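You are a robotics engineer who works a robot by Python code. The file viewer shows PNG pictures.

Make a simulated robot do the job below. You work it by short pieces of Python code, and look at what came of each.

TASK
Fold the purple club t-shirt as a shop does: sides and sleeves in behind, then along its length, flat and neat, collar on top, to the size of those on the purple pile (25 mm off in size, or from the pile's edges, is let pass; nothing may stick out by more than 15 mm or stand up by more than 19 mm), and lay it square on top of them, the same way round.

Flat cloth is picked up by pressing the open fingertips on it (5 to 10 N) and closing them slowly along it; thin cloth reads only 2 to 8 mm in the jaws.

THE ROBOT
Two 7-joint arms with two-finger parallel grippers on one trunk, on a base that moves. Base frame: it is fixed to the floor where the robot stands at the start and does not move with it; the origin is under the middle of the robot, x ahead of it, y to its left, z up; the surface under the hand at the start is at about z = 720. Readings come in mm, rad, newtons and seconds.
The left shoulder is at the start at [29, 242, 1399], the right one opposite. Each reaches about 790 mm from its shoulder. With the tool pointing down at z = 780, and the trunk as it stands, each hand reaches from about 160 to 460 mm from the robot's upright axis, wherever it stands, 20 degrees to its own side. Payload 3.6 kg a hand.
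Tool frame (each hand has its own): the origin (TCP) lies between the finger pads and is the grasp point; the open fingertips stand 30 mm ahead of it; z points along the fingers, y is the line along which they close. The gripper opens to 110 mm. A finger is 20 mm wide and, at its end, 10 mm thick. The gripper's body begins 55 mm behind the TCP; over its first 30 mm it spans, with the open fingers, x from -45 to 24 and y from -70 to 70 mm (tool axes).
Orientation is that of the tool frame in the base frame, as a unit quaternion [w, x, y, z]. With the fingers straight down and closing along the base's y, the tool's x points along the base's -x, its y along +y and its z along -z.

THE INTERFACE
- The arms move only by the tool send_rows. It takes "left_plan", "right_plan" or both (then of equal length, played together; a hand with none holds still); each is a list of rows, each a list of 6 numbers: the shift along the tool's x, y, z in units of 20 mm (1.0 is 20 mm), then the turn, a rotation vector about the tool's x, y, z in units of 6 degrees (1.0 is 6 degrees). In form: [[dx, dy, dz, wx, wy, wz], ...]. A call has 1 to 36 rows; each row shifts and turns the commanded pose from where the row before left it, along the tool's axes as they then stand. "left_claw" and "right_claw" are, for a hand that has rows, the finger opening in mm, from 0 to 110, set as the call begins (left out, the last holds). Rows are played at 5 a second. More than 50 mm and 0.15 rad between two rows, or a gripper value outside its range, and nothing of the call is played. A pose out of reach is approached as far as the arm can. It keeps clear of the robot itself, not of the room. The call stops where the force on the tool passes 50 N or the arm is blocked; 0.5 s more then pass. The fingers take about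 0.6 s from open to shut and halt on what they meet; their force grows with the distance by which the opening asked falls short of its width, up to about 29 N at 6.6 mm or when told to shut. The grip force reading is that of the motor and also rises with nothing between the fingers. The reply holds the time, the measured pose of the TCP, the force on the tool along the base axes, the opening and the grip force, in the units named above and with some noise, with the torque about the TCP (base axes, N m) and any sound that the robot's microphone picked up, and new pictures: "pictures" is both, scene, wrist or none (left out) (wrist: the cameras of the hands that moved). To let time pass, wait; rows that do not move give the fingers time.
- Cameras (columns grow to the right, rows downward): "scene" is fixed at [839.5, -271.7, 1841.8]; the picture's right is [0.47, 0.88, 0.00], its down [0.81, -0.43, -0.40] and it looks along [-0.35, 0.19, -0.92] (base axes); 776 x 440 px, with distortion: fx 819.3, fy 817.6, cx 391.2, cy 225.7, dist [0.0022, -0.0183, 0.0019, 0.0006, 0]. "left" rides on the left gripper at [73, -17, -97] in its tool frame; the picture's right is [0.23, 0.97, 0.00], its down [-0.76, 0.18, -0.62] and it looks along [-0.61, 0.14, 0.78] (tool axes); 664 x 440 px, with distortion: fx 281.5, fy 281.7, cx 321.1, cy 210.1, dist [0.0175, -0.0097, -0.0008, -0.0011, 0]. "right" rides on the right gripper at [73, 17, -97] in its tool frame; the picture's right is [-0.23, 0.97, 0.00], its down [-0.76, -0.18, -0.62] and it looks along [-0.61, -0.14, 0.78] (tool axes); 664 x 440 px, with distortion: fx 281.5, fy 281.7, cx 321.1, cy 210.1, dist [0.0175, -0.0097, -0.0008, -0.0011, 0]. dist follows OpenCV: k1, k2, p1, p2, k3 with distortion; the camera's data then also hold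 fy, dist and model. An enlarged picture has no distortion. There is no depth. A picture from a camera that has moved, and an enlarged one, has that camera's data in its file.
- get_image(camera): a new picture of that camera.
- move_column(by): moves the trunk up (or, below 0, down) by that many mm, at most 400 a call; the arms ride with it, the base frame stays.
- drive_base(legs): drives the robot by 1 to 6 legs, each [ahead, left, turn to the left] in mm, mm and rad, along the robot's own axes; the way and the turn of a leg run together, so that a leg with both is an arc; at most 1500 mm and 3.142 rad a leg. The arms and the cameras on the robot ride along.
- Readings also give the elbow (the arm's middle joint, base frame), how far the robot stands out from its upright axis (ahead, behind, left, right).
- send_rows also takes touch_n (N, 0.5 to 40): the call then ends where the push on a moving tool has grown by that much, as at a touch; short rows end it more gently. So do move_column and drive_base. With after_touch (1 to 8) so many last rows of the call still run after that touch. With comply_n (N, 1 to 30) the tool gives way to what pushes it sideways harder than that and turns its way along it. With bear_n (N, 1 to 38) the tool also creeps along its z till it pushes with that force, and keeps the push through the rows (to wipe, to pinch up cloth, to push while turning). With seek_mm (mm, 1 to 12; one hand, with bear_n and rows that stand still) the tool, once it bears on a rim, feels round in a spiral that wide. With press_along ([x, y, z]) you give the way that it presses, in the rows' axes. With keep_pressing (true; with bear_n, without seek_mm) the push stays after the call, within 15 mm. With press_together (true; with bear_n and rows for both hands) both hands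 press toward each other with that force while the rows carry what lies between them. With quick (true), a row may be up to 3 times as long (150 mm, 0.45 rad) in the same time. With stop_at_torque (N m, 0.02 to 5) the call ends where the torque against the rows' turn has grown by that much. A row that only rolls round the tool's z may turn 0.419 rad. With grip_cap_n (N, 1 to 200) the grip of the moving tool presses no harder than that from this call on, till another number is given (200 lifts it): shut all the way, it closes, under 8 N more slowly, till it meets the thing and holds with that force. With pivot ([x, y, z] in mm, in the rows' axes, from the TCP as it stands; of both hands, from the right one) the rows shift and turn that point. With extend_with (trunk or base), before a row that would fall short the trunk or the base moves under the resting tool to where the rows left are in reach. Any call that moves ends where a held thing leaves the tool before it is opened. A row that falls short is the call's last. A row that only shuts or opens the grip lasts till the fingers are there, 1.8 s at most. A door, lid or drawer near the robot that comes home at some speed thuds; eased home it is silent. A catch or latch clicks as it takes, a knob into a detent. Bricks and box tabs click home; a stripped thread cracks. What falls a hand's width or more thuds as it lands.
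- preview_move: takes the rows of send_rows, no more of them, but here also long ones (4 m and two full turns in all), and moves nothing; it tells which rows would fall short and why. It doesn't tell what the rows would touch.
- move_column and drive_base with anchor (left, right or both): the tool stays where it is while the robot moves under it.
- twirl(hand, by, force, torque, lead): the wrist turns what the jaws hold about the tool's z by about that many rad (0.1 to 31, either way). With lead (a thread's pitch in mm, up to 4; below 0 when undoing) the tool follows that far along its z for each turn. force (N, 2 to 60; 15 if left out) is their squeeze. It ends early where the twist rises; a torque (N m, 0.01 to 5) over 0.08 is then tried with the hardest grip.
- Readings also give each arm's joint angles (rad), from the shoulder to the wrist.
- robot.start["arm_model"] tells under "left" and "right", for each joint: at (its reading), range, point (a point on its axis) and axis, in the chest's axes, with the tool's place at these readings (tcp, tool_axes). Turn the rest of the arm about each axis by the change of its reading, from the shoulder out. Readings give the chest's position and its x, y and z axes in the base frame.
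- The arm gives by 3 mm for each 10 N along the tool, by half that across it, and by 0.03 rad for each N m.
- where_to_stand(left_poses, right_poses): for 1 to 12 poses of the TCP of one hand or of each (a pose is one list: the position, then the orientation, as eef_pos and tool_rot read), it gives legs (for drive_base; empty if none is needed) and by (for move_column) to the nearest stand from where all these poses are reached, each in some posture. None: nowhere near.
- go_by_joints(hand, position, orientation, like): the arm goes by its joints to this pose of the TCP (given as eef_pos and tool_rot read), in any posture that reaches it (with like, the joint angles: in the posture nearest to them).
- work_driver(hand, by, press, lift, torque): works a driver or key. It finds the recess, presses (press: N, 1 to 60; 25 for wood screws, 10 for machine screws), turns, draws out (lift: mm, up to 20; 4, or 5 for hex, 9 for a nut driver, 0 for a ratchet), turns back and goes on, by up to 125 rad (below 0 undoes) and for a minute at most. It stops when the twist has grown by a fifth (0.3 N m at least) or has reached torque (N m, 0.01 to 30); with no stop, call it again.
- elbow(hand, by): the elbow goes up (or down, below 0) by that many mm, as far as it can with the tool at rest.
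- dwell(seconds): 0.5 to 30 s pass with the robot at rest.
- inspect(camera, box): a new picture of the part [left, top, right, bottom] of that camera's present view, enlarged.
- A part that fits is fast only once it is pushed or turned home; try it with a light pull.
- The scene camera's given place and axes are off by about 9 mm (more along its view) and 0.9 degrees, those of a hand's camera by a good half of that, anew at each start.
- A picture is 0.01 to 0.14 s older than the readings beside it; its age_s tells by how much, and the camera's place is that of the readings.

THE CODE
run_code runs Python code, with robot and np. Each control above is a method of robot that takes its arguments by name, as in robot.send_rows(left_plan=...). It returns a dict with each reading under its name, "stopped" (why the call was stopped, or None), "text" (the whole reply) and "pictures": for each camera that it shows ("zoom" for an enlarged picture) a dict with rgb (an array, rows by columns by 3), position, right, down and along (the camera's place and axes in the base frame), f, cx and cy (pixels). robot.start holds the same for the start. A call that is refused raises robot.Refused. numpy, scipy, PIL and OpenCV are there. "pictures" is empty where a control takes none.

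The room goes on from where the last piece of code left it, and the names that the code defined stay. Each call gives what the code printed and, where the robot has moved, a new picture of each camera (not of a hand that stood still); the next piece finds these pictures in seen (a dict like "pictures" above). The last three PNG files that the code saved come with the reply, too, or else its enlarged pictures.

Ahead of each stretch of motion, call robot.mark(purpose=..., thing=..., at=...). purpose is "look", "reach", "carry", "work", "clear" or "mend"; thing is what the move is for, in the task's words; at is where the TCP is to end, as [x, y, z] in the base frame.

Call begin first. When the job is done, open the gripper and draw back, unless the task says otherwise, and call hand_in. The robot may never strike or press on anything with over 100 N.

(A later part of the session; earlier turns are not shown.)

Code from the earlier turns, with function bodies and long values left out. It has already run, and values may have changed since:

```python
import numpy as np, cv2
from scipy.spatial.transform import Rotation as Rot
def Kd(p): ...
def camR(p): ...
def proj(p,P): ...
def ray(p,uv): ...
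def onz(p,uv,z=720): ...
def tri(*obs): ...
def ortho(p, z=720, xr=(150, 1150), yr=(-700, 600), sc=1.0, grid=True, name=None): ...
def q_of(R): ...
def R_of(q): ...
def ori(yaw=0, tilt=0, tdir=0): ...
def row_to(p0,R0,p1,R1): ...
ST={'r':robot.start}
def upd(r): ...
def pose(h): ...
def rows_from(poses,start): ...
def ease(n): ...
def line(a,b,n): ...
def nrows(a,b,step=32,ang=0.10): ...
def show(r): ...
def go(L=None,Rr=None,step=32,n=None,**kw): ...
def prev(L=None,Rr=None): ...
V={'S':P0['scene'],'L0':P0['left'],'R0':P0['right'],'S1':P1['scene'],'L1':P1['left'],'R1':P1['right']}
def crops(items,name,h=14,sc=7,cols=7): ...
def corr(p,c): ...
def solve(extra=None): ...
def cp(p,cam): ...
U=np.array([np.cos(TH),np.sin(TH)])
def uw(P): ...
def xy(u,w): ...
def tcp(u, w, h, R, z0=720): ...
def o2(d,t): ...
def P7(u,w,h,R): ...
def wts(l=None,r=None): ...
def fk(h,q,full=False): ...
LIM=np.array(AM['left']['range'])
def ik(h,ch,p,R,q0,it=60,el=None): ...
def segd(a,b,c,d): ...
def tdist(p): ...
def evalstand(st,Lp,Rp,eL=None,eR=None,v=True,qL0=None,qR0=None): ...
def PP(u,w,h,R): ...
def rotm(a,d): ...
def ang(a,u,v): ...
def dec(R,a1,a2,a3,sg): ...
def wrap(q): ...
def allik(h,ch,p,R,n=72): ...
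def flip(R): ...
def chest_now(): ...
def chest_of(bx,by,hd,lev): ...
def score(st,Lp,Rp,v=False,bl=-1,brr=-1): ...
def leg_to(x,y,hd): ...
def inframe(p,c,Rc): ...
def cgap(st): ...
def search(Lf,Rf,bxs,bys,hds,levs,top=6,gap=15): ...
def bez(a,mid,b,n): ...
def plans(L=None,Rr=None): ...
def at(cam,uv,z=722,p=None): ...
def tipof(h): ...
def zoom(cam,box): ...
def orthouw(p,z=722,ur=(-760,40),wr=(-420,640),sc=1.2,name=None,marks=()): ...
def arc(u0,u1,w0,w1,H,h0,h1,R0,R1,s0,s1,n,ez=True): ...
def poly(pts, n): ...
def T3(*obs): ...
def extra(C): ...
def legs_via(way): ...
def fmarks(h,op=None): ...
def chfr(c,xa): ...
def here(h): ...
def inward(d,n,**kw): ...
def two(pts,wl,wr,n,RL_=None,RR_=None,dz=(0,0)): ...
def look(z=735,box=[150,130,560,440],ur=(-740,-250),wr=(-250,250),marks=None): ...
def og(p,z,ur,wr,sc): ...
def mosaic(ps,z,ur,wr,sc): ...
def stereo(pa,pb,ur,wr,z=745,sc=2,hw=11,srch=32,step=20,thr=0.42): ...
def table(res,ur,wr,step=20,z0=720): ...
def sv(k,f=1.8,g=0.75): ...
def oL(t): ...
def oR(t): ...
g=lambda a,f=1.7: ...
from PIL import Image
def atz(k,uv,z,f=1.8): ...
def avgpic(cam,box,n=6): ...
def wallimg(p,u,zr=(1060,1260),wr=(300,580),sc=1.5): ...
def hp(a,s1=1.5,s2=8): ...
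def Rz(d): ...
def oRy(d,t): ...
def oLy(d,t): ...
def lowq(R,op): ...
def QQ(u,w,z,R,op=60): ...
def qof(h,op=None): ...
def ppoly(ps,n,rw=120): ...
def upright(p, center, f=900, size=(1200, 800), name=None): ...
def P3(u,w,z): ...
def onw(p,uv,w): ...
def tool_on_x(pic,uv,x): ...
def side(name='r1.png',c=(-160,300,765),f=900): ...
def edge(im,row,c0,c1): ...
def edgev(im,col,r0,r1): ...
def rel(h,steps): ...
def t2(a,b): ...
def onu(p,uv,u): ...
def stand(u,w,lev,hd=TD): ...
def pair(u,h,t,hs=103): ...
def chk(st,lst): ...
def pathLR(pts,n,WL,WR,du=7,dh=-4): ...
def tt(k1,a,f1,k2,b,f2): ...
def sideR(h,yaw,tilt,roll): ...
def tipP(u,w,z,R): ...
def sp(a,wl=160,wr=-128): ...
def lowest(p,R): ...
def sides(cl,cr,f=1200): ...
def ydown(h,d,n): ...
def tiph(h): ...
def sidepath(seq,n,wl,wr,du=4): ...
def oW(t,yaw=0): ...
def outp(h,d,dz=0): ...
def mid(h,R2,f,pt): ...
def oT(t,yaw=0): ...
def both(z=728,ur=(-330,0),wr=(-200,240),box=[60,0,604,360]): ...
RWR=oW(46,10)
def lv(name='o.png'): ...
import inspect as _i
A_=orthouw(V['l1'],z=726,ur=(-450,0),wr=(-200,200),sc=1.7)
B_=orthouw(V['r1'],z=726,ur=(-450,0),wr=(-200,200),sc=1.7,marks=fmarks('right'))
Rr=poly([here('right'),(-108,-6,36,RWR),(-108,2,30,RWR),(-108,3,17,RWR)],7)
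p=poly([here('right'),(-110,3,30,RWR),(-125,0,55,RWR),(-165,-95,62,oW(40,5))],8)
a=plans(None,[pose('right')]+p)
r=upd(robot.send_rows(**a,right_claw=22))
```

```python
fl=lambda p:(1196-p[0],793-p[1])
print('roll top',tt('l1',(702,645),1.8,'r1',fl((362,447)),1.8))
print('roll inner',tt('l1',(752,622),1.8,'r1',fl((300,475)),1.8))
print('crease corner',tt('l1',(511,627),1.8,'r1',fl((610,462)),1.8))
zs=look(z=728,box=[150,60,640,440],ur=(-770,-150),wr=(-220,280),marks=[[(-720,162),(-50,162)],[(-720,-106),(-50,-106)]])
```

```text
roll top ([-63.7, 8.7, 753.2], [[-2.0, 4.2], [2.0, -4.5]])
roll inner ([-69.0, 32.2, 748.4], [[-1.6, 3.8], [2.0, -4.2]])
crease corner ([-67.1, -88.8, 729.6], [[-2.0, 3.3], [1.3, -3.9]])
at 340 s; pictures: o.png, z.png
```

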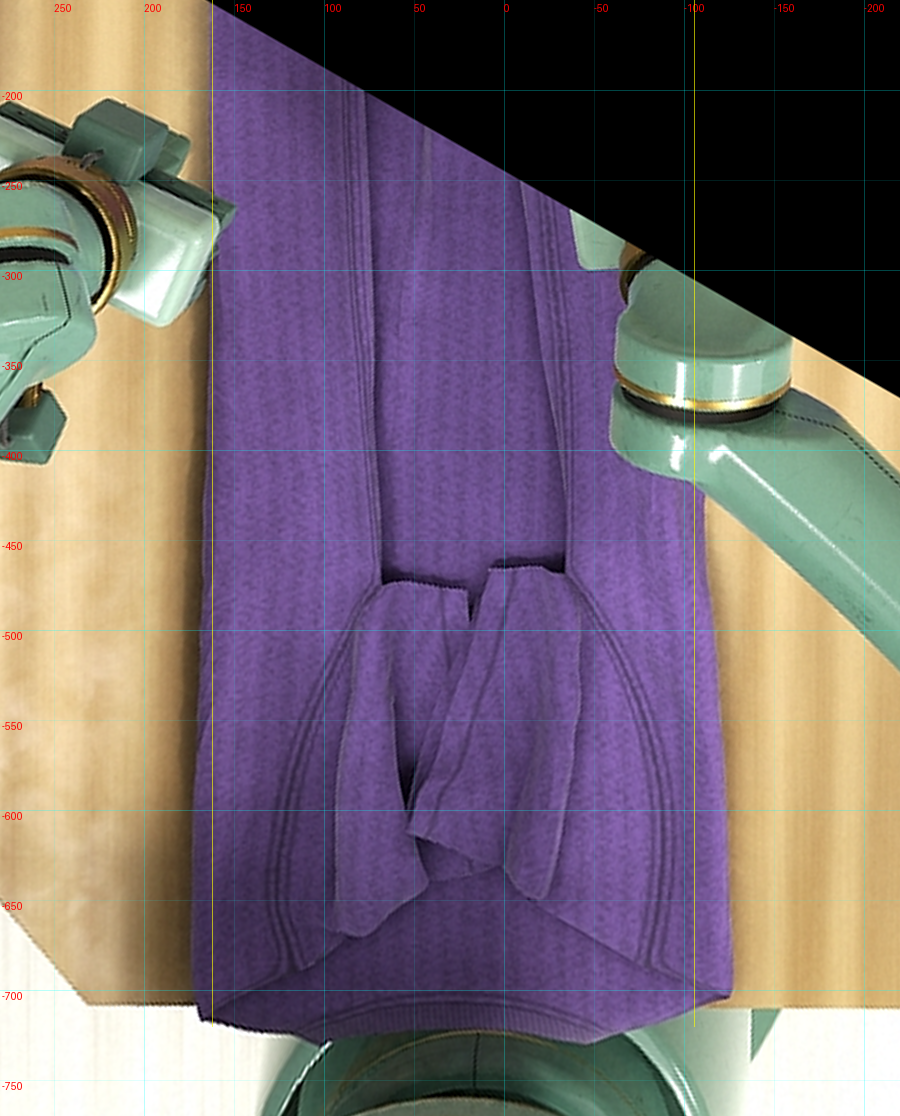

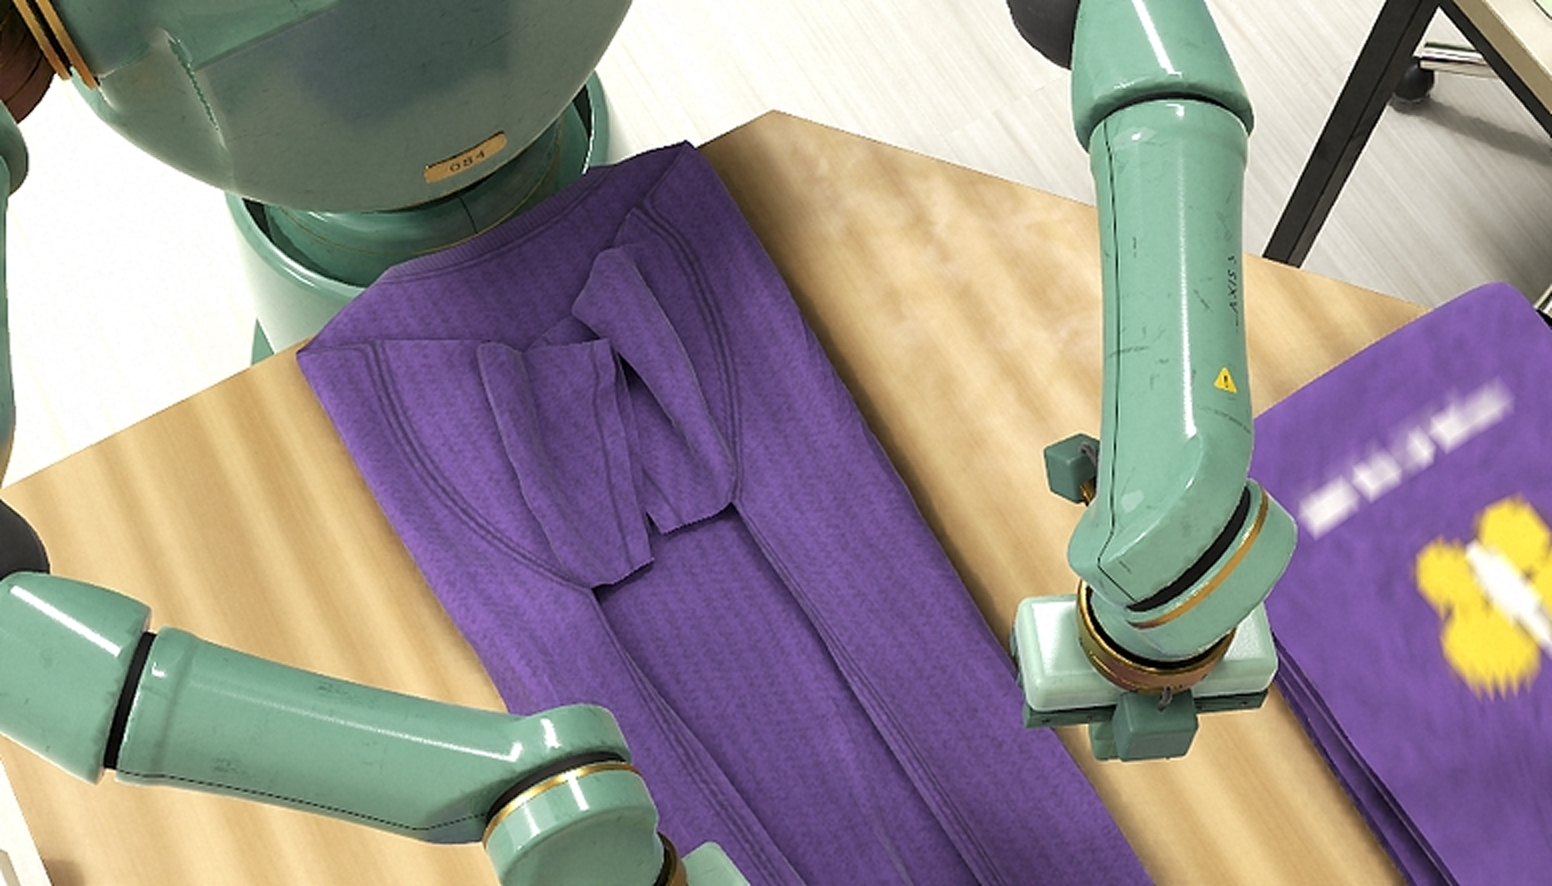

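```python
robot.mark(purpose='mend',thing='purple t-shirt: smooth the ruck near the hem',at=list(P3(-145,-80,745)))
RC=oW(42,5)
p=poly([here('right'),(-130,-60,35,RC),(-122,-55,14,RC)],5)
a=plans(None,p); print(robot.preview_move(**a)['text'][:300])
r=upd(robot.send_rows(**a,right_claw=0)); print(r['stopped'],tipof('right'),r['right_wrist_force'])
r=upd(robot.send_rows(right_plan=rel('right',[(0,0,-2.5)]*6),touch_n=2.0)); print(r['stopped'],tipof('right'),r['right_wrist_force'])
r=upd(robot.send_rows(right_plan=rel('right',[(0,-4,0),(0,-7,0),(0,-7,0),(0,-4,0)]))); print(r['stopped'],tipof('right'),r['right_wrist_force'])
def hv(ur=(-350,0)):
    V['l1']=avgpic('left',[0,0,400,265],3); V['l1']['rgb']=V['l1']['rgb'].astype(np.uint8); sv('l1',1.8)
    V['r1']=zoom('right',[60,0,604,360]); Image.fromarray(cv2.resize(V['r1']['rgb'][::-1,::-1].copy(),None,fx=1.8,fy=1.8)).save('r1.png')
    orthouw(V['l1'],z=726,ur=ur,wr=(-200,200),sc=2,name='o.png')
hv()
```

```text
every row is in reach
None [-122.1  -54.7  734.9] [-0.2, 0.1, 0.0]
stopped in row 6 (right hand): the force on the tool changed by as much as was asked; the commanded pose now lies on the row's line, as far along as the tool got [-121.8  -54.5  724.7] [-0.1, -0.3, 0.8]
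None [-121.4  -76.7  724.3] [-0.5, 0.8, 1.4]
at 344 s; pictures: scene, right, l1.png, r1.png, o.png
```

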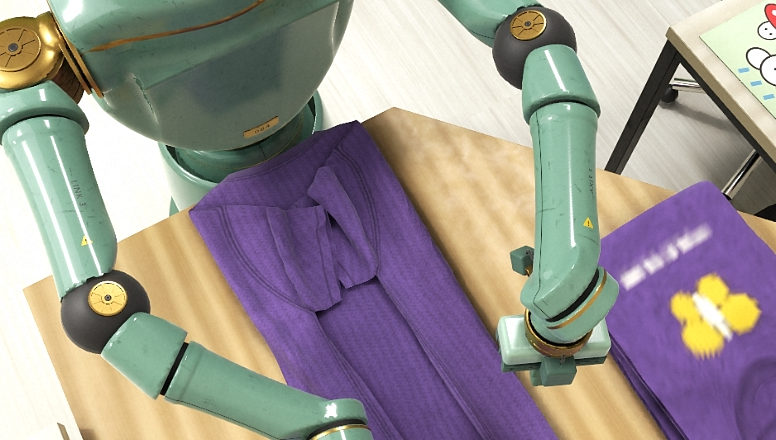

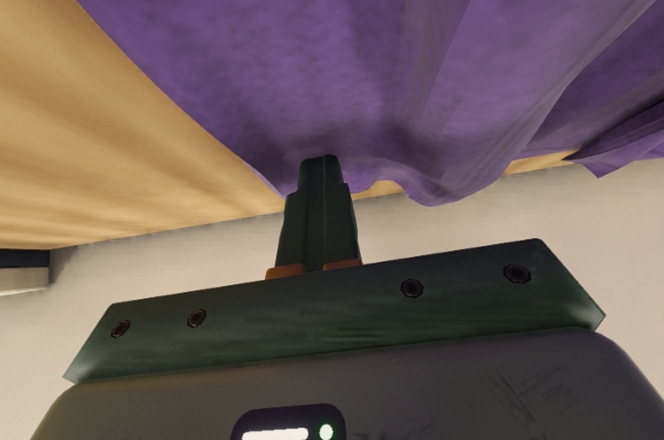

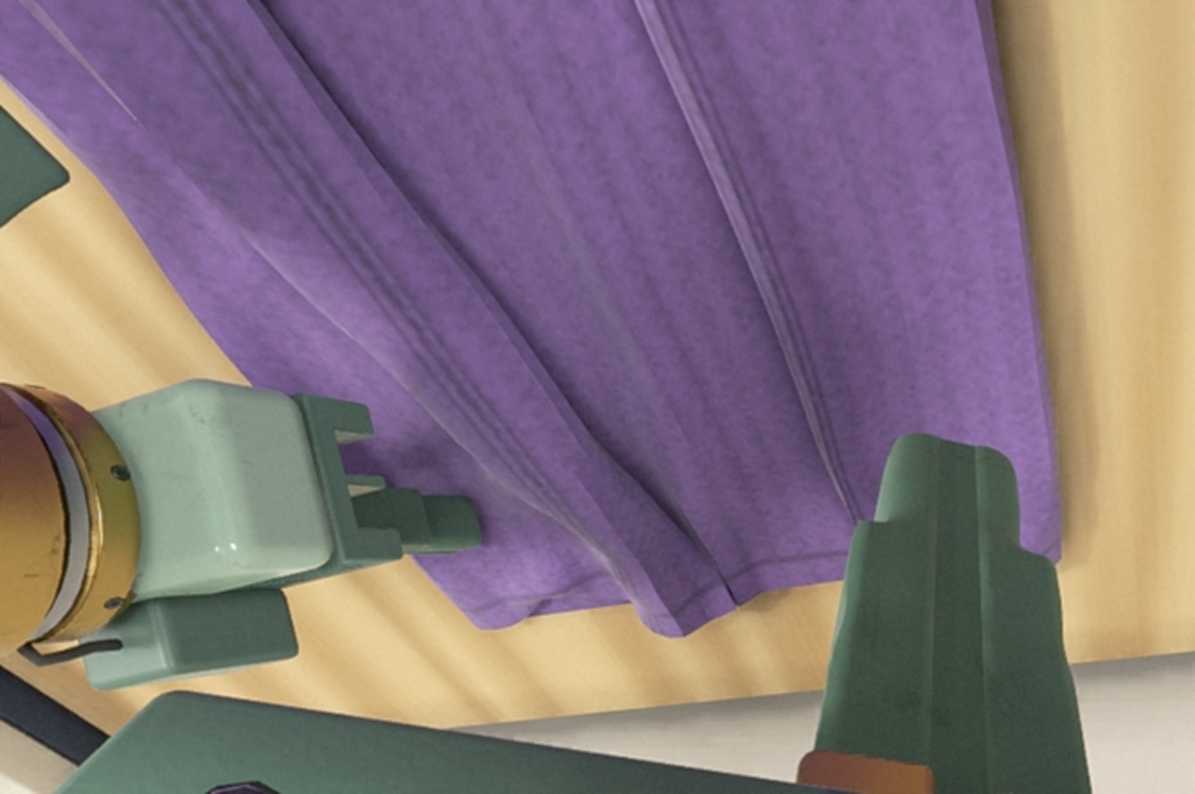

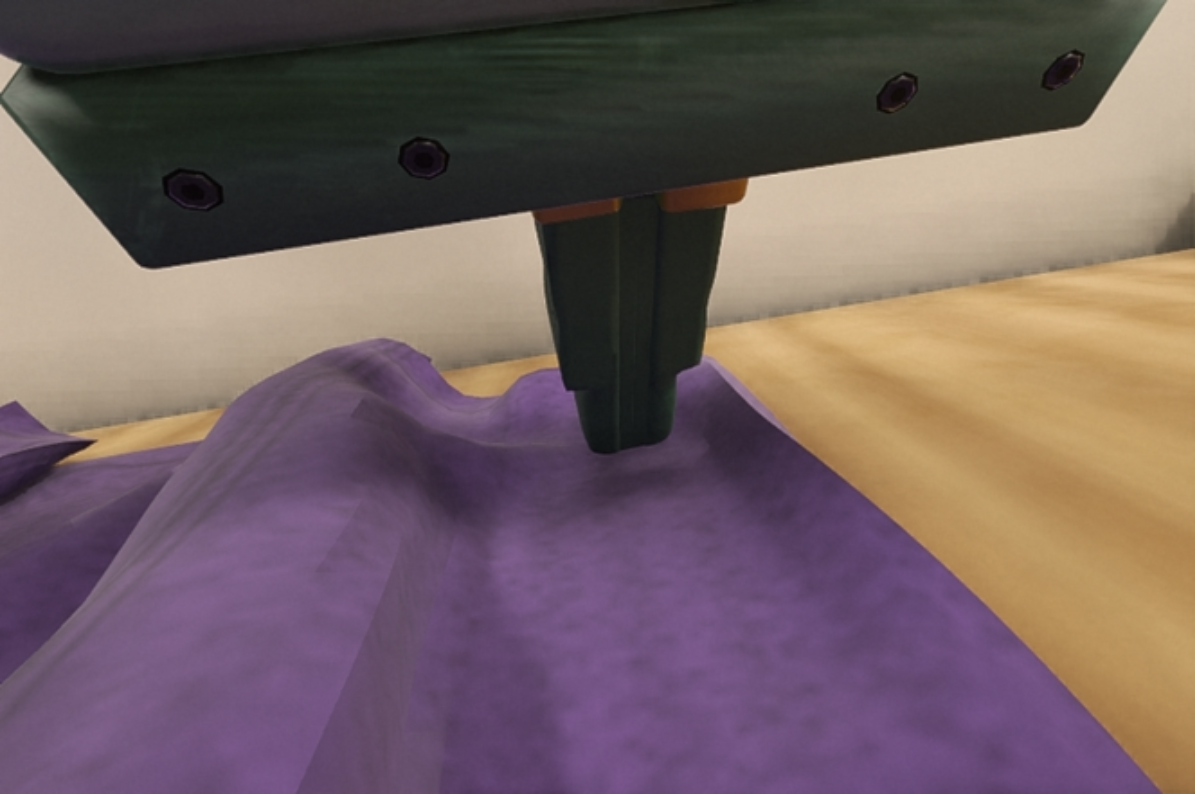

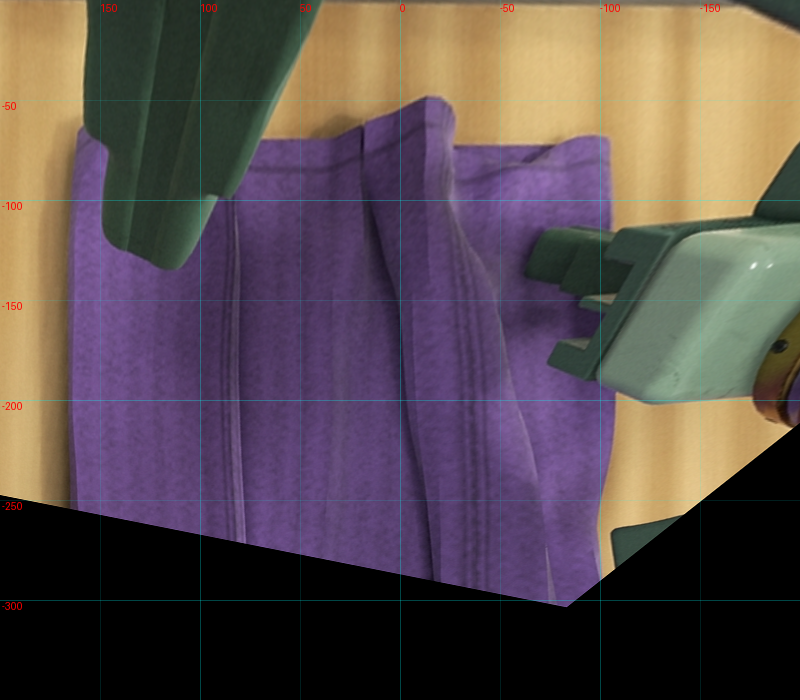

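```python
robot.mark(purpose='mend',thing='purple t-shirt: comb the right side flat',at=list(P3(-145,50,770)))
p=poly([here('right'),(-121,-75,16,RC),(-120,-55,14,RC),(-116,20,13,RC),(-116,42,15,RC),(-125,48,35,RC),(-190,-40,60,oW(35,5))],16)
a=plans(None,p); print(robot.preview_move(**a)['text'][:300])
r=upd(robot.send_rows(**a)); print(r['stopped'],tipof('right'),r['right_wrist_force'])
hv()
```

```text
every row is in reach
None [-190.9  -40.3  780.2] [-0.2, -0.2, 0.0]
at 347 s; pictures: scene, right, l1.png, r1.png, o.png
```

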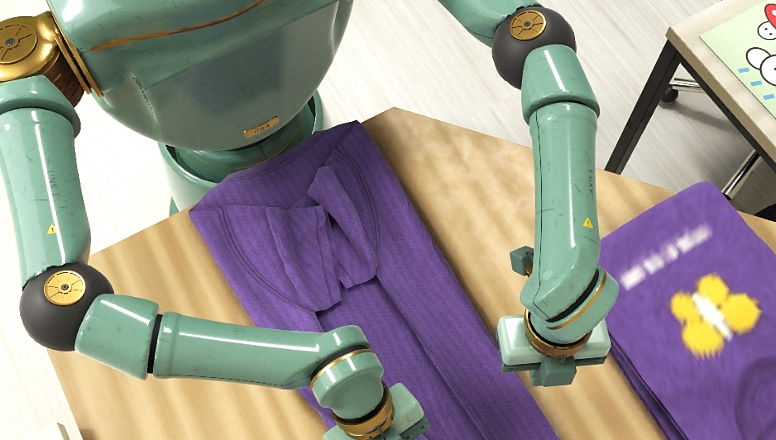

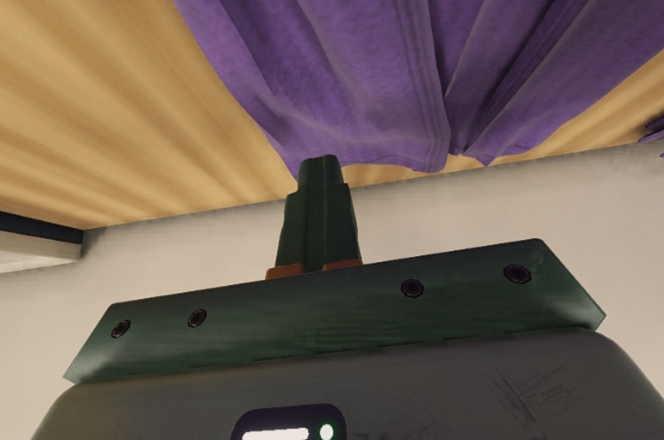

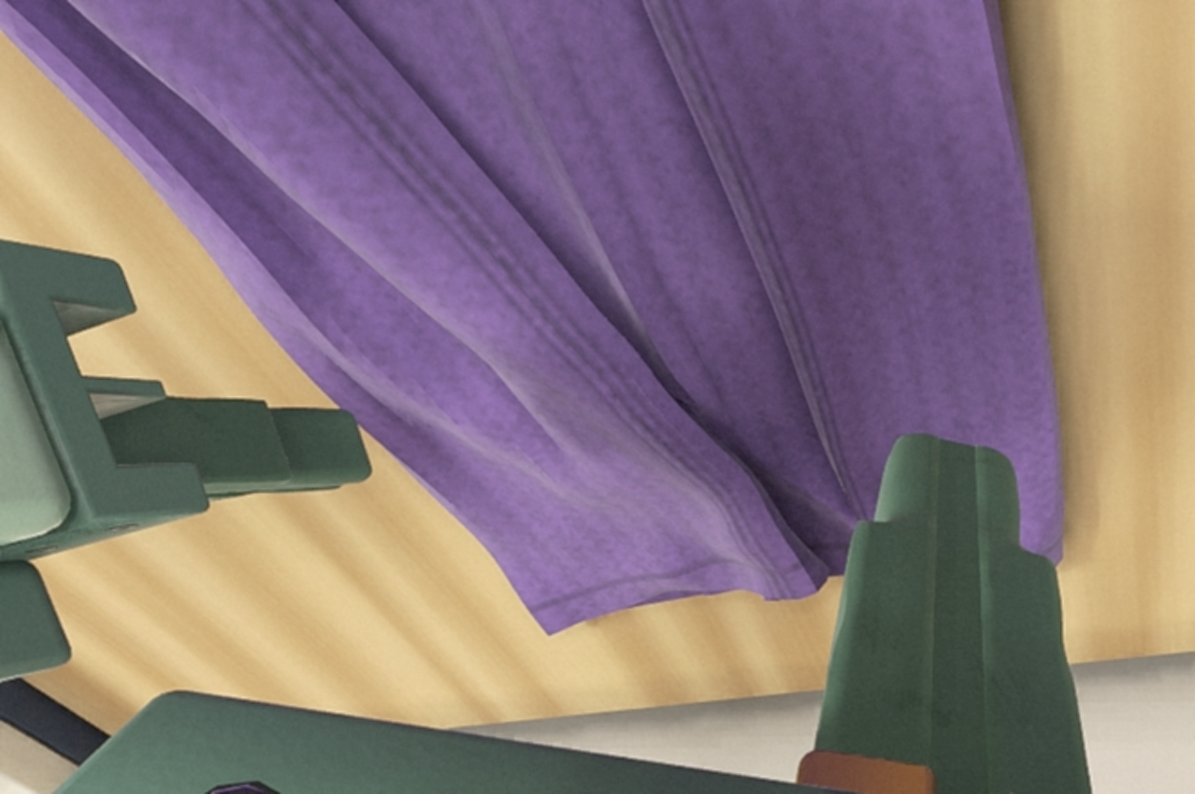

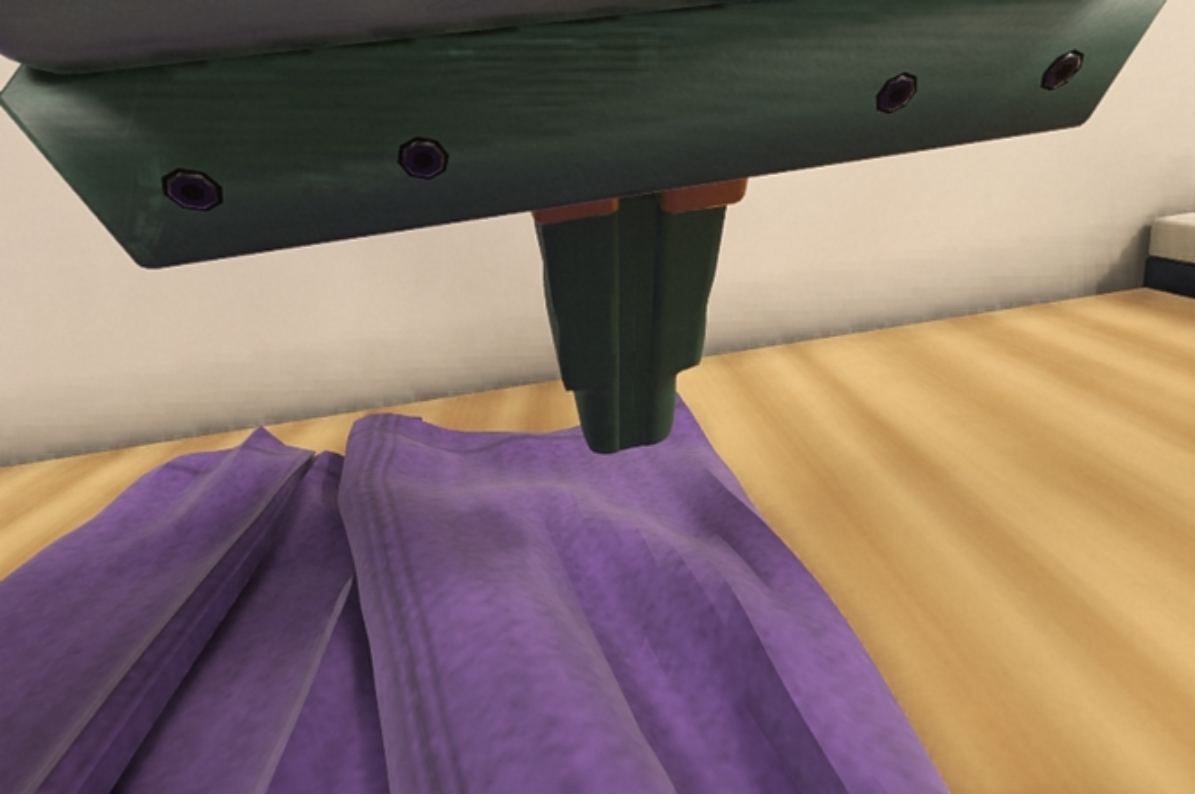

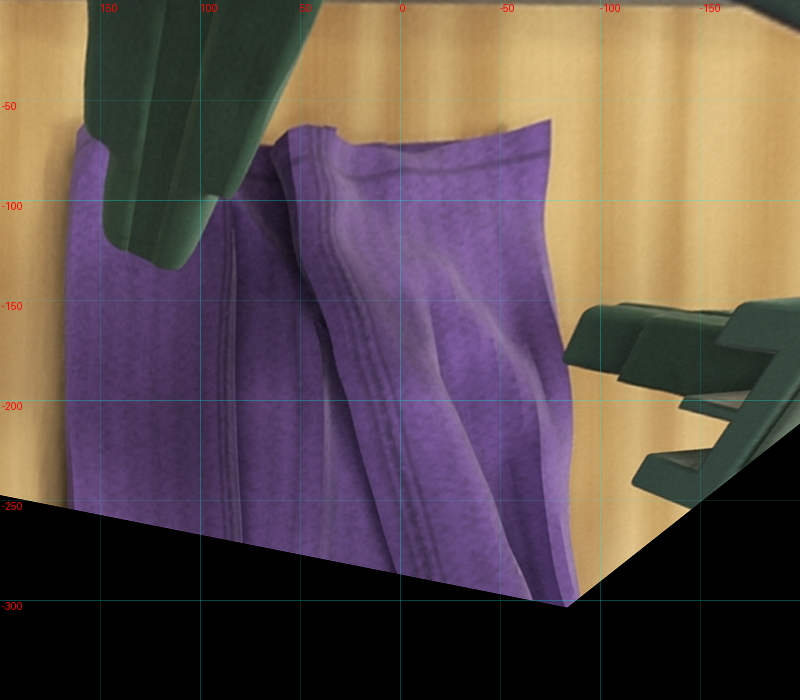

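```python
robot.mark(purpose='mend',thing='purple t-shirt: smooth the ruck near the hem',at=list(P3(-160,-55,745)))
RC=oW(40,5)
p=poly([here('right'),(-148,-30,35,RC),(-140,-28,14,RC)],5)
a=plans(None,p); print(robot.preview_move(**a)['text'][:300])
r=upd(robot.send_rows(**a)); print(r['stopped'],tipof('right'),r['right_wrist_force'])
r=upd(robot.send_rows(right_plan=rel('right',[(0,0,-2.5)]*6),touch_n=2.0)); print(r['stopped'],tipof('right'),r['right_wrist_force'])
r=upd(robot.send_rows(right_plan=rel('right',[(0,-5,0),(0,-8,0),(0,-8,0),(0,-5,0)]))); print(r['stopped'],tipof('right'),r['right_wrist_force'])
hv()
```

```text
every row is in reach
None [-140.2  -27.9  733.6] [-0.3, 0.1, 0.3]
stopped in row 6 (right hand): the force on the tool changed by as much as was asked; the commanded pose now lies on the row's line, as far along as the tool got [-139.1  -28.4  724.4] [-0.5, -0.3, 1.0]
None [-140.2  -53.4  724.3] [-0.3, 0.8, 1.5]
at 352 s; pictures: scene, right, l1.png, r1.png, o.png
```

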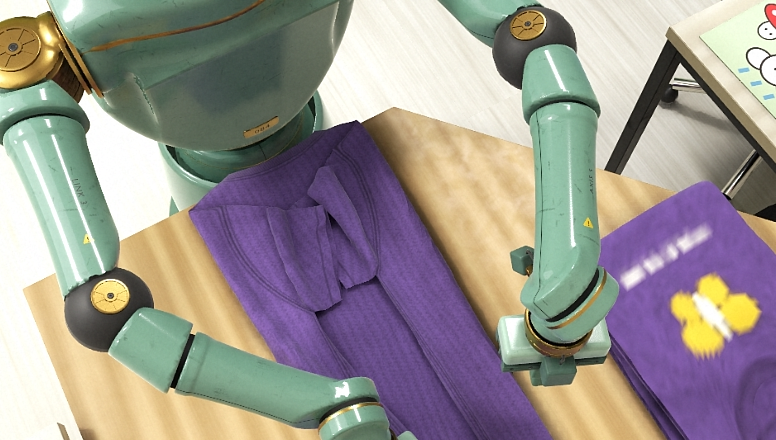

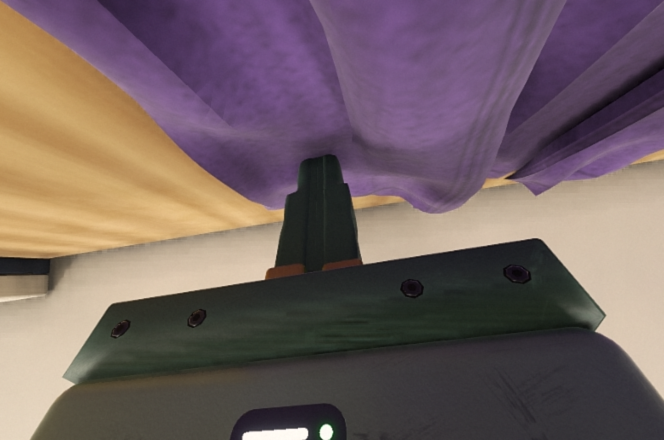

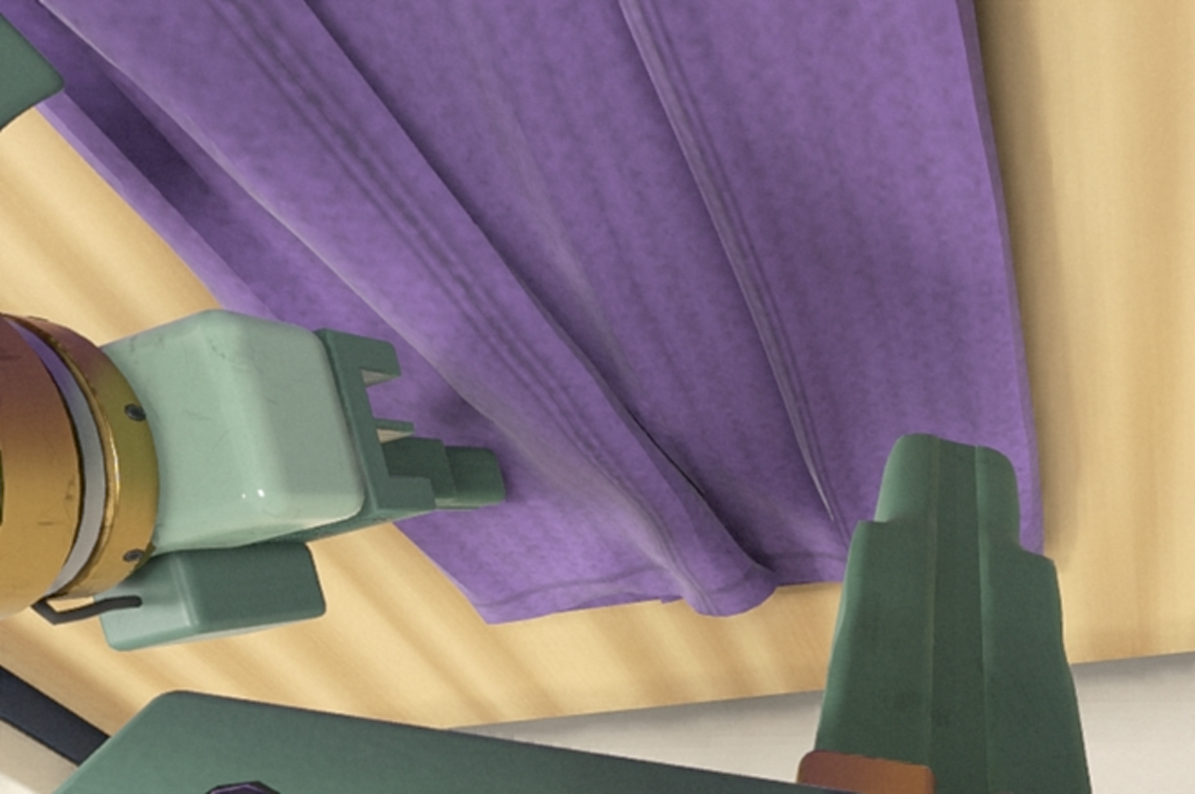

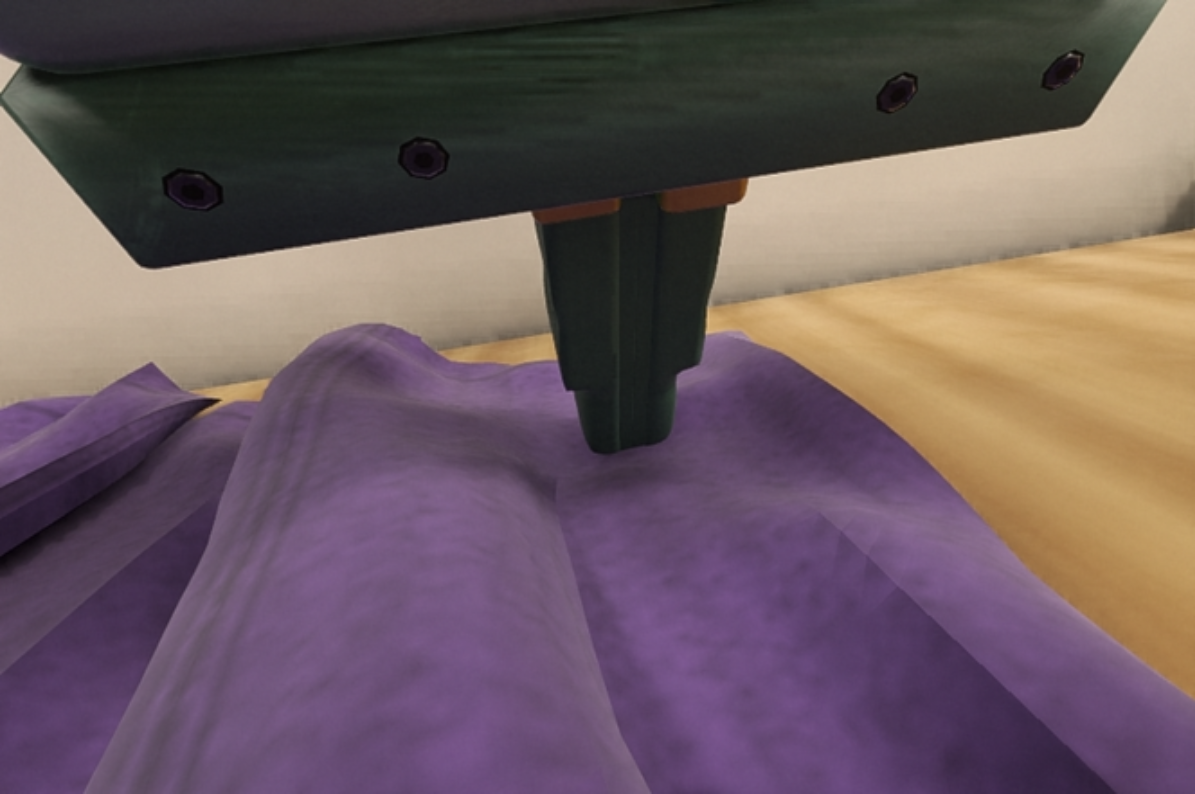

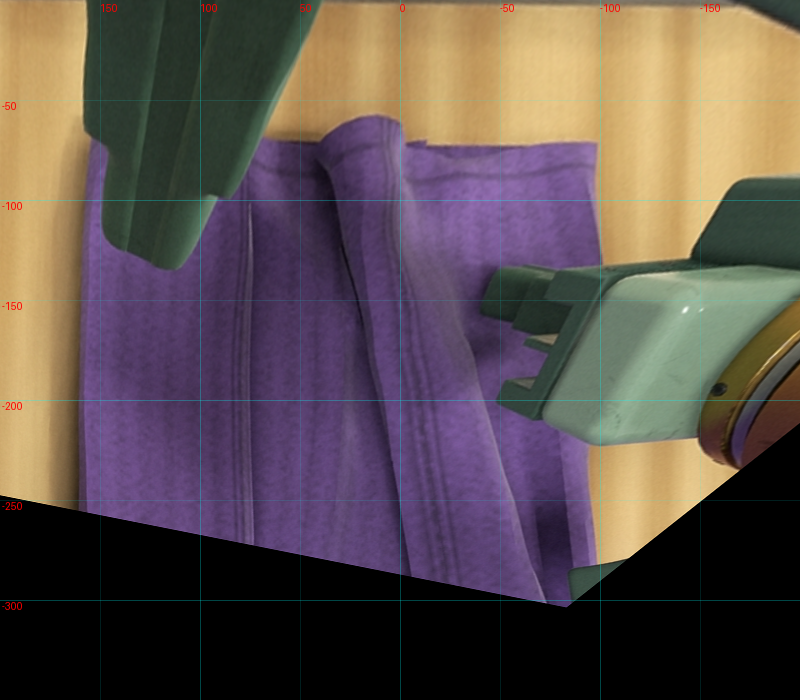

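```python
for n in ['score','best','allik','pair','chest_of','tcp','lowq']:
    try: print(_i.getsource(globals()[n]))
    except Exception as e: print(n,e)
zs=avgpic('scene',[250,140,410,330],4); zs['rgb']=zs['rgb'].astype(np.uint8); V['s']=zs
orthouw(zs,z=738,ur=(-740,-440),wr=(-140,190),sc=3.4,name='o.png');
```

```text
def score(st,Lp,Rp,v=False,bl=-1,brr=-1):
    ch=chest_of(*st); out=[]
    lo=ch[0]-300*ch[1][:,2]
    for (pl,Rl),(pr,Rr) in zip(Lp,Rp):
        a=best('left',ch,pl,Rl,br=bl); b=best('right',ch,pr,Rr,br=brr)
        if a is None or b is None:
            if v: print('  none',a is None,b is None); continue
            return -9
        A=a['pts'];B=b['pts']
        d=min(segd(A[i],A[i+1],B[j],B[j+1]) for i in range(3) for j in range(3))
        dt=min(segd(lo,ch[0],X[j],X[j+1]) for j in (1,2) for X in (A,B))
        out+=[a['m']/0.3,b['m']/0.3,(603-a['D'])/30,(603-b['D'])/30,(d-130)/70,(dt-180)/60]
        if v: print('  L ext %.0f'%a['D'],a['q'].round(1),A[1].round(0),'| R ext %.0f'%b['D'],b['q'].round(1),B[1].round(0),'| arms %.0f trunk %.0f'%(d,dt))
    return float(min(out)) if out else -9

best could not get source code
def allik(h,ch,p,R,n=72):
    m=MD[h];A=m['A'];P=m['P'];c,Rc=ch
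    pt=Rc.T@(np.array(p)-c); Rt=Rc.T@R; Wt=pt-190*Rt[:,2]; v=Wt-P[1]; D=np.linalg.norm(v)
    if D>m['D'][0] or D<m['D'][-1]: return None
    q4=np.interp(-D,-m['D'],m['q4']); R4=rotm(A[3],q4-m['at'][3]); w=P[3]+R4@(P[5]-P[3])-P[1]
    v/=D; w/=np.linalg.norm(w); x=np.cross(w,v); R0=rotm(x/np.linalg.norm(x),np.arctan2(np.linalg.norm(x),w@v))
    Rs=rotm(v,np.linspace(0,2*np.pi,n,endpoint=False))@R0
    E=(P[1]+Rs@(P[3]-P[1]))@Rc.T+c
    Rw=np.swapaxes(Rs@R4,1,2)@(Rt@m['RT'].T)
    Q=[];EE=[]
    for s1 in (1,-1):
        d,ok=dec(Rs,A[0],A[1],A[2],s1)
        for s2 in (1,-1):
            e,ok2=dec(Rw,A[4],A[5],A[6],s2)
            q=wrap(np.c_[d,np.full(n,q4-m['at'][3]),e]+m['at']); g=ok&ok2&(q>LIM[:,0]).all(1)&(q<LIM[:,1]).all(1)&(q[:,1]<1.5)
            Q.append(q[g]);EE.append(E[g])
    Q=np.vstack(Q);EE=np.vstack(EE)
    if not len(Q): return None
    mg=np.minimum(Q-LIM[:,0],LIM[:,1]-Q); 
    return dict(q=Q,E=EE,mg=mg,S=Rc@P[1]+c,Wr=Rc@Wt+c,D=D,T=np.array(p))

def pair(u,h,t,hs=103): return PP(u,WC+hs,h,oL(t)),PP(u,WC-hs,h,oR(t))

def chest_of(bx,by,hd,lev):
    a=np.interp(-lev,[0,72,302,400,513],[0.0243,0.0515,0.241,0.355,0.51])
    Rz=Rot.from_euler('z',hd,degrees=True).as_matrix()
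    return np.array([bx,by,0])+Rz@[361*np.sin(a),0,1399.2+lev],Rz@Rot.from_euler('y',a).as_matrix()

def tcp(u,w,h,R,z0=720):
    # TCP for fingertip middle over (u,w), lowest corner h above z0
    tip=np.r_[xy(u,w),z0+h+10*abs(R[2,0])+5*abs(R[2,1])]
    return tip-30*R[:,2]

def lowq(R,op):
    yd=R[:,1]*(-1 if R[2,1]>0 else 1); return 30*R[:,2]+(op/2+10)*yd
at 352 s; pictures: o.png
```

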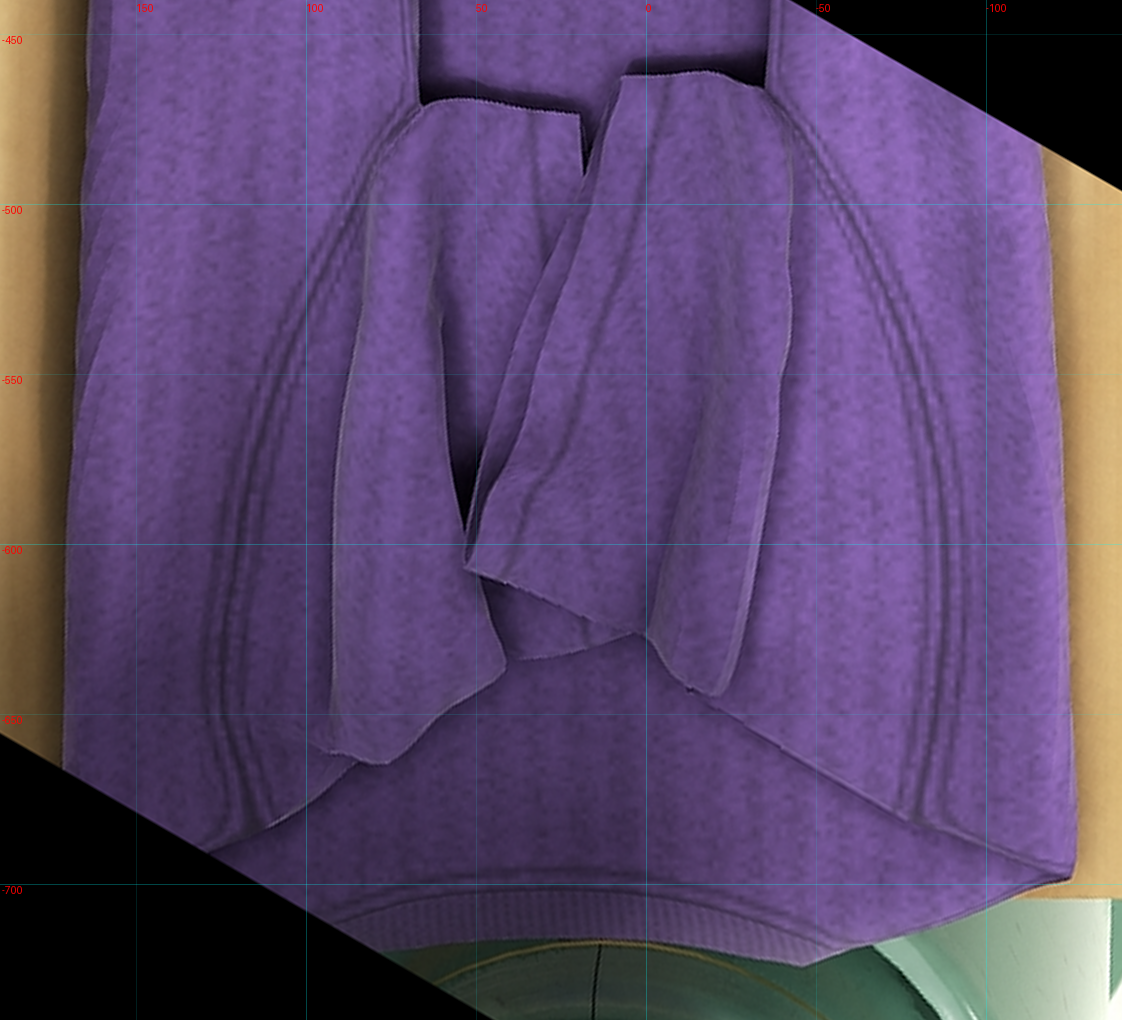

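```python
def lean(R,deg):   # fingers lean toward +w by deg
    return Rot.from_rotvec(np.r_[U,0]*np.radians(deg)).as_matrix()@R
print(lean(oW(0),20)[:,2].round(2))
Ls=[PP(-600,190,110,lean(oL(0),-15)),PP(-620,125,14,lean(oL(0),-20)),PP(-610,-40,14,lean(oL(0),-25)),PP(-560,300,150,lean(oL(0),-10)),PP(-560,330,150,lean(oL(0),-10))]
Rs_=[PP(-575,25,10,oW(0)),PP(-575,-105,195,lean(oW(0),20)),PP(-575,-105,195,lean(oW(0),20)),PP(-575,30,135,lean(oW(0),5)),PP(-575,100,20,lean(oW(0),-10))]
for st in [stand(-938,37,-100),stand(-938,37,-200),stand(-1060,37,-369),stand(-1130,37,-369)]:
    print(st[3],uw(np.array(st[:2])).round(),score(st,Ls,Rs_,v=True,bl=0,brr=0))
print(ST['r']['left_joint angles'],ST['r']['right_joint angles'],LIM)
```

```text
[-0.01  0.34 -0.94]
  L ext 387 [ 1.4  0.7 -2.2  1.9  1.3 -0.8  0. ] [ 257.  271. 1220.] | R ext 524 [ 1.1  0.  -2.1  1.2  1.5 -1.1  1.8] [ 317. -391. 1133.] | arms 175 trunk 350
  L ext 453 [ 1.1  0.5 -2.1  1.6  1.1 -0.6  0.1] [ 261.  211. 1140.] | R ext 362 [ 1.6  0.8 -2.1  2.   1.6 -0.9  1.5] [ 288. -616. 1263.] | arms 300 trunk 358
  L ext 510 [ 1.1  0.1 -2.1  1.3  1.2 -0.6  0.1] [ 286.   81. 1116.] | R ext 362 [ 1.6  0.8 -2.1  2.   1.6 -0.9  1.5] [ 288. -616. 1263.] | arms 160 trunk 325
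  L ext 397 [ 1.5  1.  -2.1  1.9  1.6 -1.  -0.3] [ 206.  325. 1253.] | R ext 443 [ 1.5  0.2 -2.1  1.7  1.6 -1.1  1.9] [ 357. -429. 1230.] | arms 279 trunk 353
  L ext 402 [ 1.5  1.1 -2.1  1.9  1.7 -1.  -0.5] [ 191.  336. 1260.] | R ext 578 [ 0.8 -0.3 -1.6  0.8  1.2 -1.6  1.7] [ 246. -296. 1082.] | arms 204 trunk 269
-100 [-938.   37.] 0.422240623765312
  L ext 304 [ 1.7  0.9 -2.1  2.3  1.5 -1.1  0.2] [ 267.  305. 1170.] | R ext 443 [ 1.5  0.1 -2.1  1.7  1.5 -1.2  2.1] [ 379. -417. 1100.] | arms 175 trunk 342
  L ext 358 [ 1.4  0.6 -2.1  2.1  1.1 -0.9  0.4] [ 296.  250. 1094.] | R ext 297 [ 1.7  1.  -1.8  2.3  1.8 -1.2  1.7] [ 286. -648. 1178.] | arms 300 trunk 338
  L ext 426 [ 1.4  0.2 -2.1  1.8  1.1 -0.8  0.6] [ 349.  107. 1080.] | R ext 297 [ 1.7  1.  -1.8  2.3  1.8 -1.2  1.7] [ 286. -648. 1178.] | arms 160 trunk 310
  L ext 326 [ 1.7  1.2 -1.9  2.2  1.8 -1.3 -0.2] [ 187.  357. 1178.] | R ext 379 [ 1.7  0.3 -1.9  2.   1.7 -1.4  2.1] [ 391. -455. 1173.] | arms 279 trunk 323
  L ext 333 [ 1.5  1.3 -1.7  2.2  1.8 -1.4 -0.3] [ 159.  367. 1168.] | R ext 507 [ 1.  -0.1 -1.6  1.3  1.6 -2.   2.2] [ 316. -341. 1001.] | arms 204 trunk 315
-200 [-938.   37.] 0.422240623765312
  L ext 330 [ 1.7  0.9 -1.3  2.2  2.2 -1.8  0.2] [197. 306. 997.] | R ext 428 [ 1.9  0.3 -1.8  1.8  2.  -1.6  2. ] [ 326. -452. 1009.] | arms 175 trunk 376
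  L ext 328 [ 1.8  0.8 -1.7  2.2  1.8 -1.3  0.2] [226. 277. 994.] | R ext 368 [ 1.7  0.8 -1.   2.  -2.1  2.1 -2.6] [ 257. -613.  999.] | arms 300 trunk 375
  L ext 400 [ 1.8  0.3 -1.8  1.9  1.7 -1.1  0.4] [ 299.  138. 1000.] | R ext 368 [ 1.7  0.8 -1.   2.  -2.1  2.1 -2.6] [ 257. -613.  999.] | arms 160 trunk 349
  L ext 378 [ 1.7  1.  -1.1  2.   2.5 -2.2  0.1] [160. 333. 999.] | R ext 417 [ 1.8  0.3 -1.3  1.8  2.3 -2.2  2.3] [ 324. -460.  991.] | arms 279 trunk 372
  L ext 384 [ 1.7  1.1 -1.1  2.   2.5 -2.1  0. ] [ 140.  345. 1006.] | R ext 497 [ 1.7 -0.1 -1.6  1.4  2.1 -2.1  2.2] [ 316. -344.  972.] | arms 204 trunk 355
-369 [-1060.    37.] 0.4222406237653116
  L ext 400 [ 1.7  0.8 -1.3  1.9  2.2 -1.8  0.1] [152. 278. 994.] | R ext 487 [ 1.8  0.2 -1.7  1.5  2.  -1.7  1.8] [ 257. -437. 1003.] | arms 175 trunk 414
  L ext 395 [ 1.8  0.7 -1.7  1.9  1.9 -1.2 -0. ] [ 174.  254. 1002.] | R ext 435 [ 1.7  0.7 -1.   1.7  2.4 -2.1  1.8] [ 210. -584.  999.] | arms 300 trunk 436
  L ext 457 [ 1.8  0.2 -1.7  1.6  1.9 -1.1  0.1] [230. 125. 993.] | R ext 435 [ 1.7  0.7 -1.   1.7  2.4 -2.1  1.8] [ 210. -584.  999.] | arms 160 trunk 401
  L ext 447 [ 1.7  0.9 -1.1  1.7  2.4 -2.2 -0. ] [ 132.  299. 1002.] | R ext 478 [ 1.8  0.2 -1.3  1.5  2.2 -2.2  2. ] [ 257. -447. 1008.] | arms 279 trunk 415
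  L ext 452 [ 1.7  0.9 -1.2  1.6  2.4 -2.2 -0.1] [ 117.  311. 1007.] | R ext 549 [ 1.8 -0.2 -1.6  1.   2.1 -2.   1.9] [ 241. -323.  983.] | arms 204 trunk 359
-369 [-1130.    37.] 0.4222406237653116
[2.107, 0.148, -1.815, 0.761, 2.375, -1.724, 0.675] [1.81, 0.213, -1.868, 0.997, 1.299, -0.927, 1.285] [[-1.15192  2.96706]
 [-0.40143  2.56563]
 [-2.56563  2.56563]
 [ 0.03491  2.51327]
 [-2.86234  2.86234]
 [-2.86234  2.86234]
 [-3.00197  3.00197]]
at 352 s; pictures: none, as the robot has not moved
```

```python
robot.mark(purpose='mend',thing='sleeves of the purple t-shirt',at=list(P3(-520,15,850)))
RL=lean(oL(0),-18)
Rr=ppoly([pose('right'),PP(-148,-53,32,oW(40,5)),PP(-300,-25,95,oW(22,0)),PP(-520,5,100,oW(0,0))],18)
L=ppoly([pose('left'),PP(-330,200,150,lean(oW(3,-55),-8)),PP(-540,190,120,RL)],18)
a=plans(L,Rr); t=robot.preview_move(**a)['text']; print(t[:400])
if 'every row is in reach' in t:
    r=upd(robot.send_rows(**a,left_claw=50,right_claw=44)); print(r['stopped'],tipof('left'),tipof('right'))
    r=upd(robot.move_column(by=230,anchor='both')); show(r); print(tipof('left'),tipof('right'))
    both(z=738,ur=(-740,-420),wr=(-150,200))
```

```text
every row is in reach
None [-540.3  190.   840.1] [-519.9    4.3  820.1]
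t 360.0 stopped: None
left [384.7   4.4 871.1] z [ 0.01 -0.31 -0.95] y [ 1.    0.04 -0.  ] F [0.1, 0.6, 0.0] open 50.6 grip 0.1 elbow [243.0, 286.1, 1173.0] q [1.325, 0.806, -1.827, 1.861, 1.621, -1.044, -0.218]
right [ 414.2 -188.8  849. ] z [ 0.   -0.01 -1.  ] y [-0.04  1.   -0.01] F [0.2, 0.1, 0.0] open 44.0 grip 0.1 elbow [363.0, -427.1, 1194.1] q [1.501, 0.173, -2.093, 1.517, 1.749, -1.208, 1.768]
base [-5.5, -174.4, 0.047] chest [24.8, -172.3, 1259.6] [0.9947, 0.0484, -0.0902] travel [-372.0, 391.0] out [470.0, 310.0, 520.0, 340.0]
[-541.1  189.3  839.5] [-519.8    4.1  819. ]
at 360 s; pictures: scene, right, left, l1.png, r1.png, o.png
```

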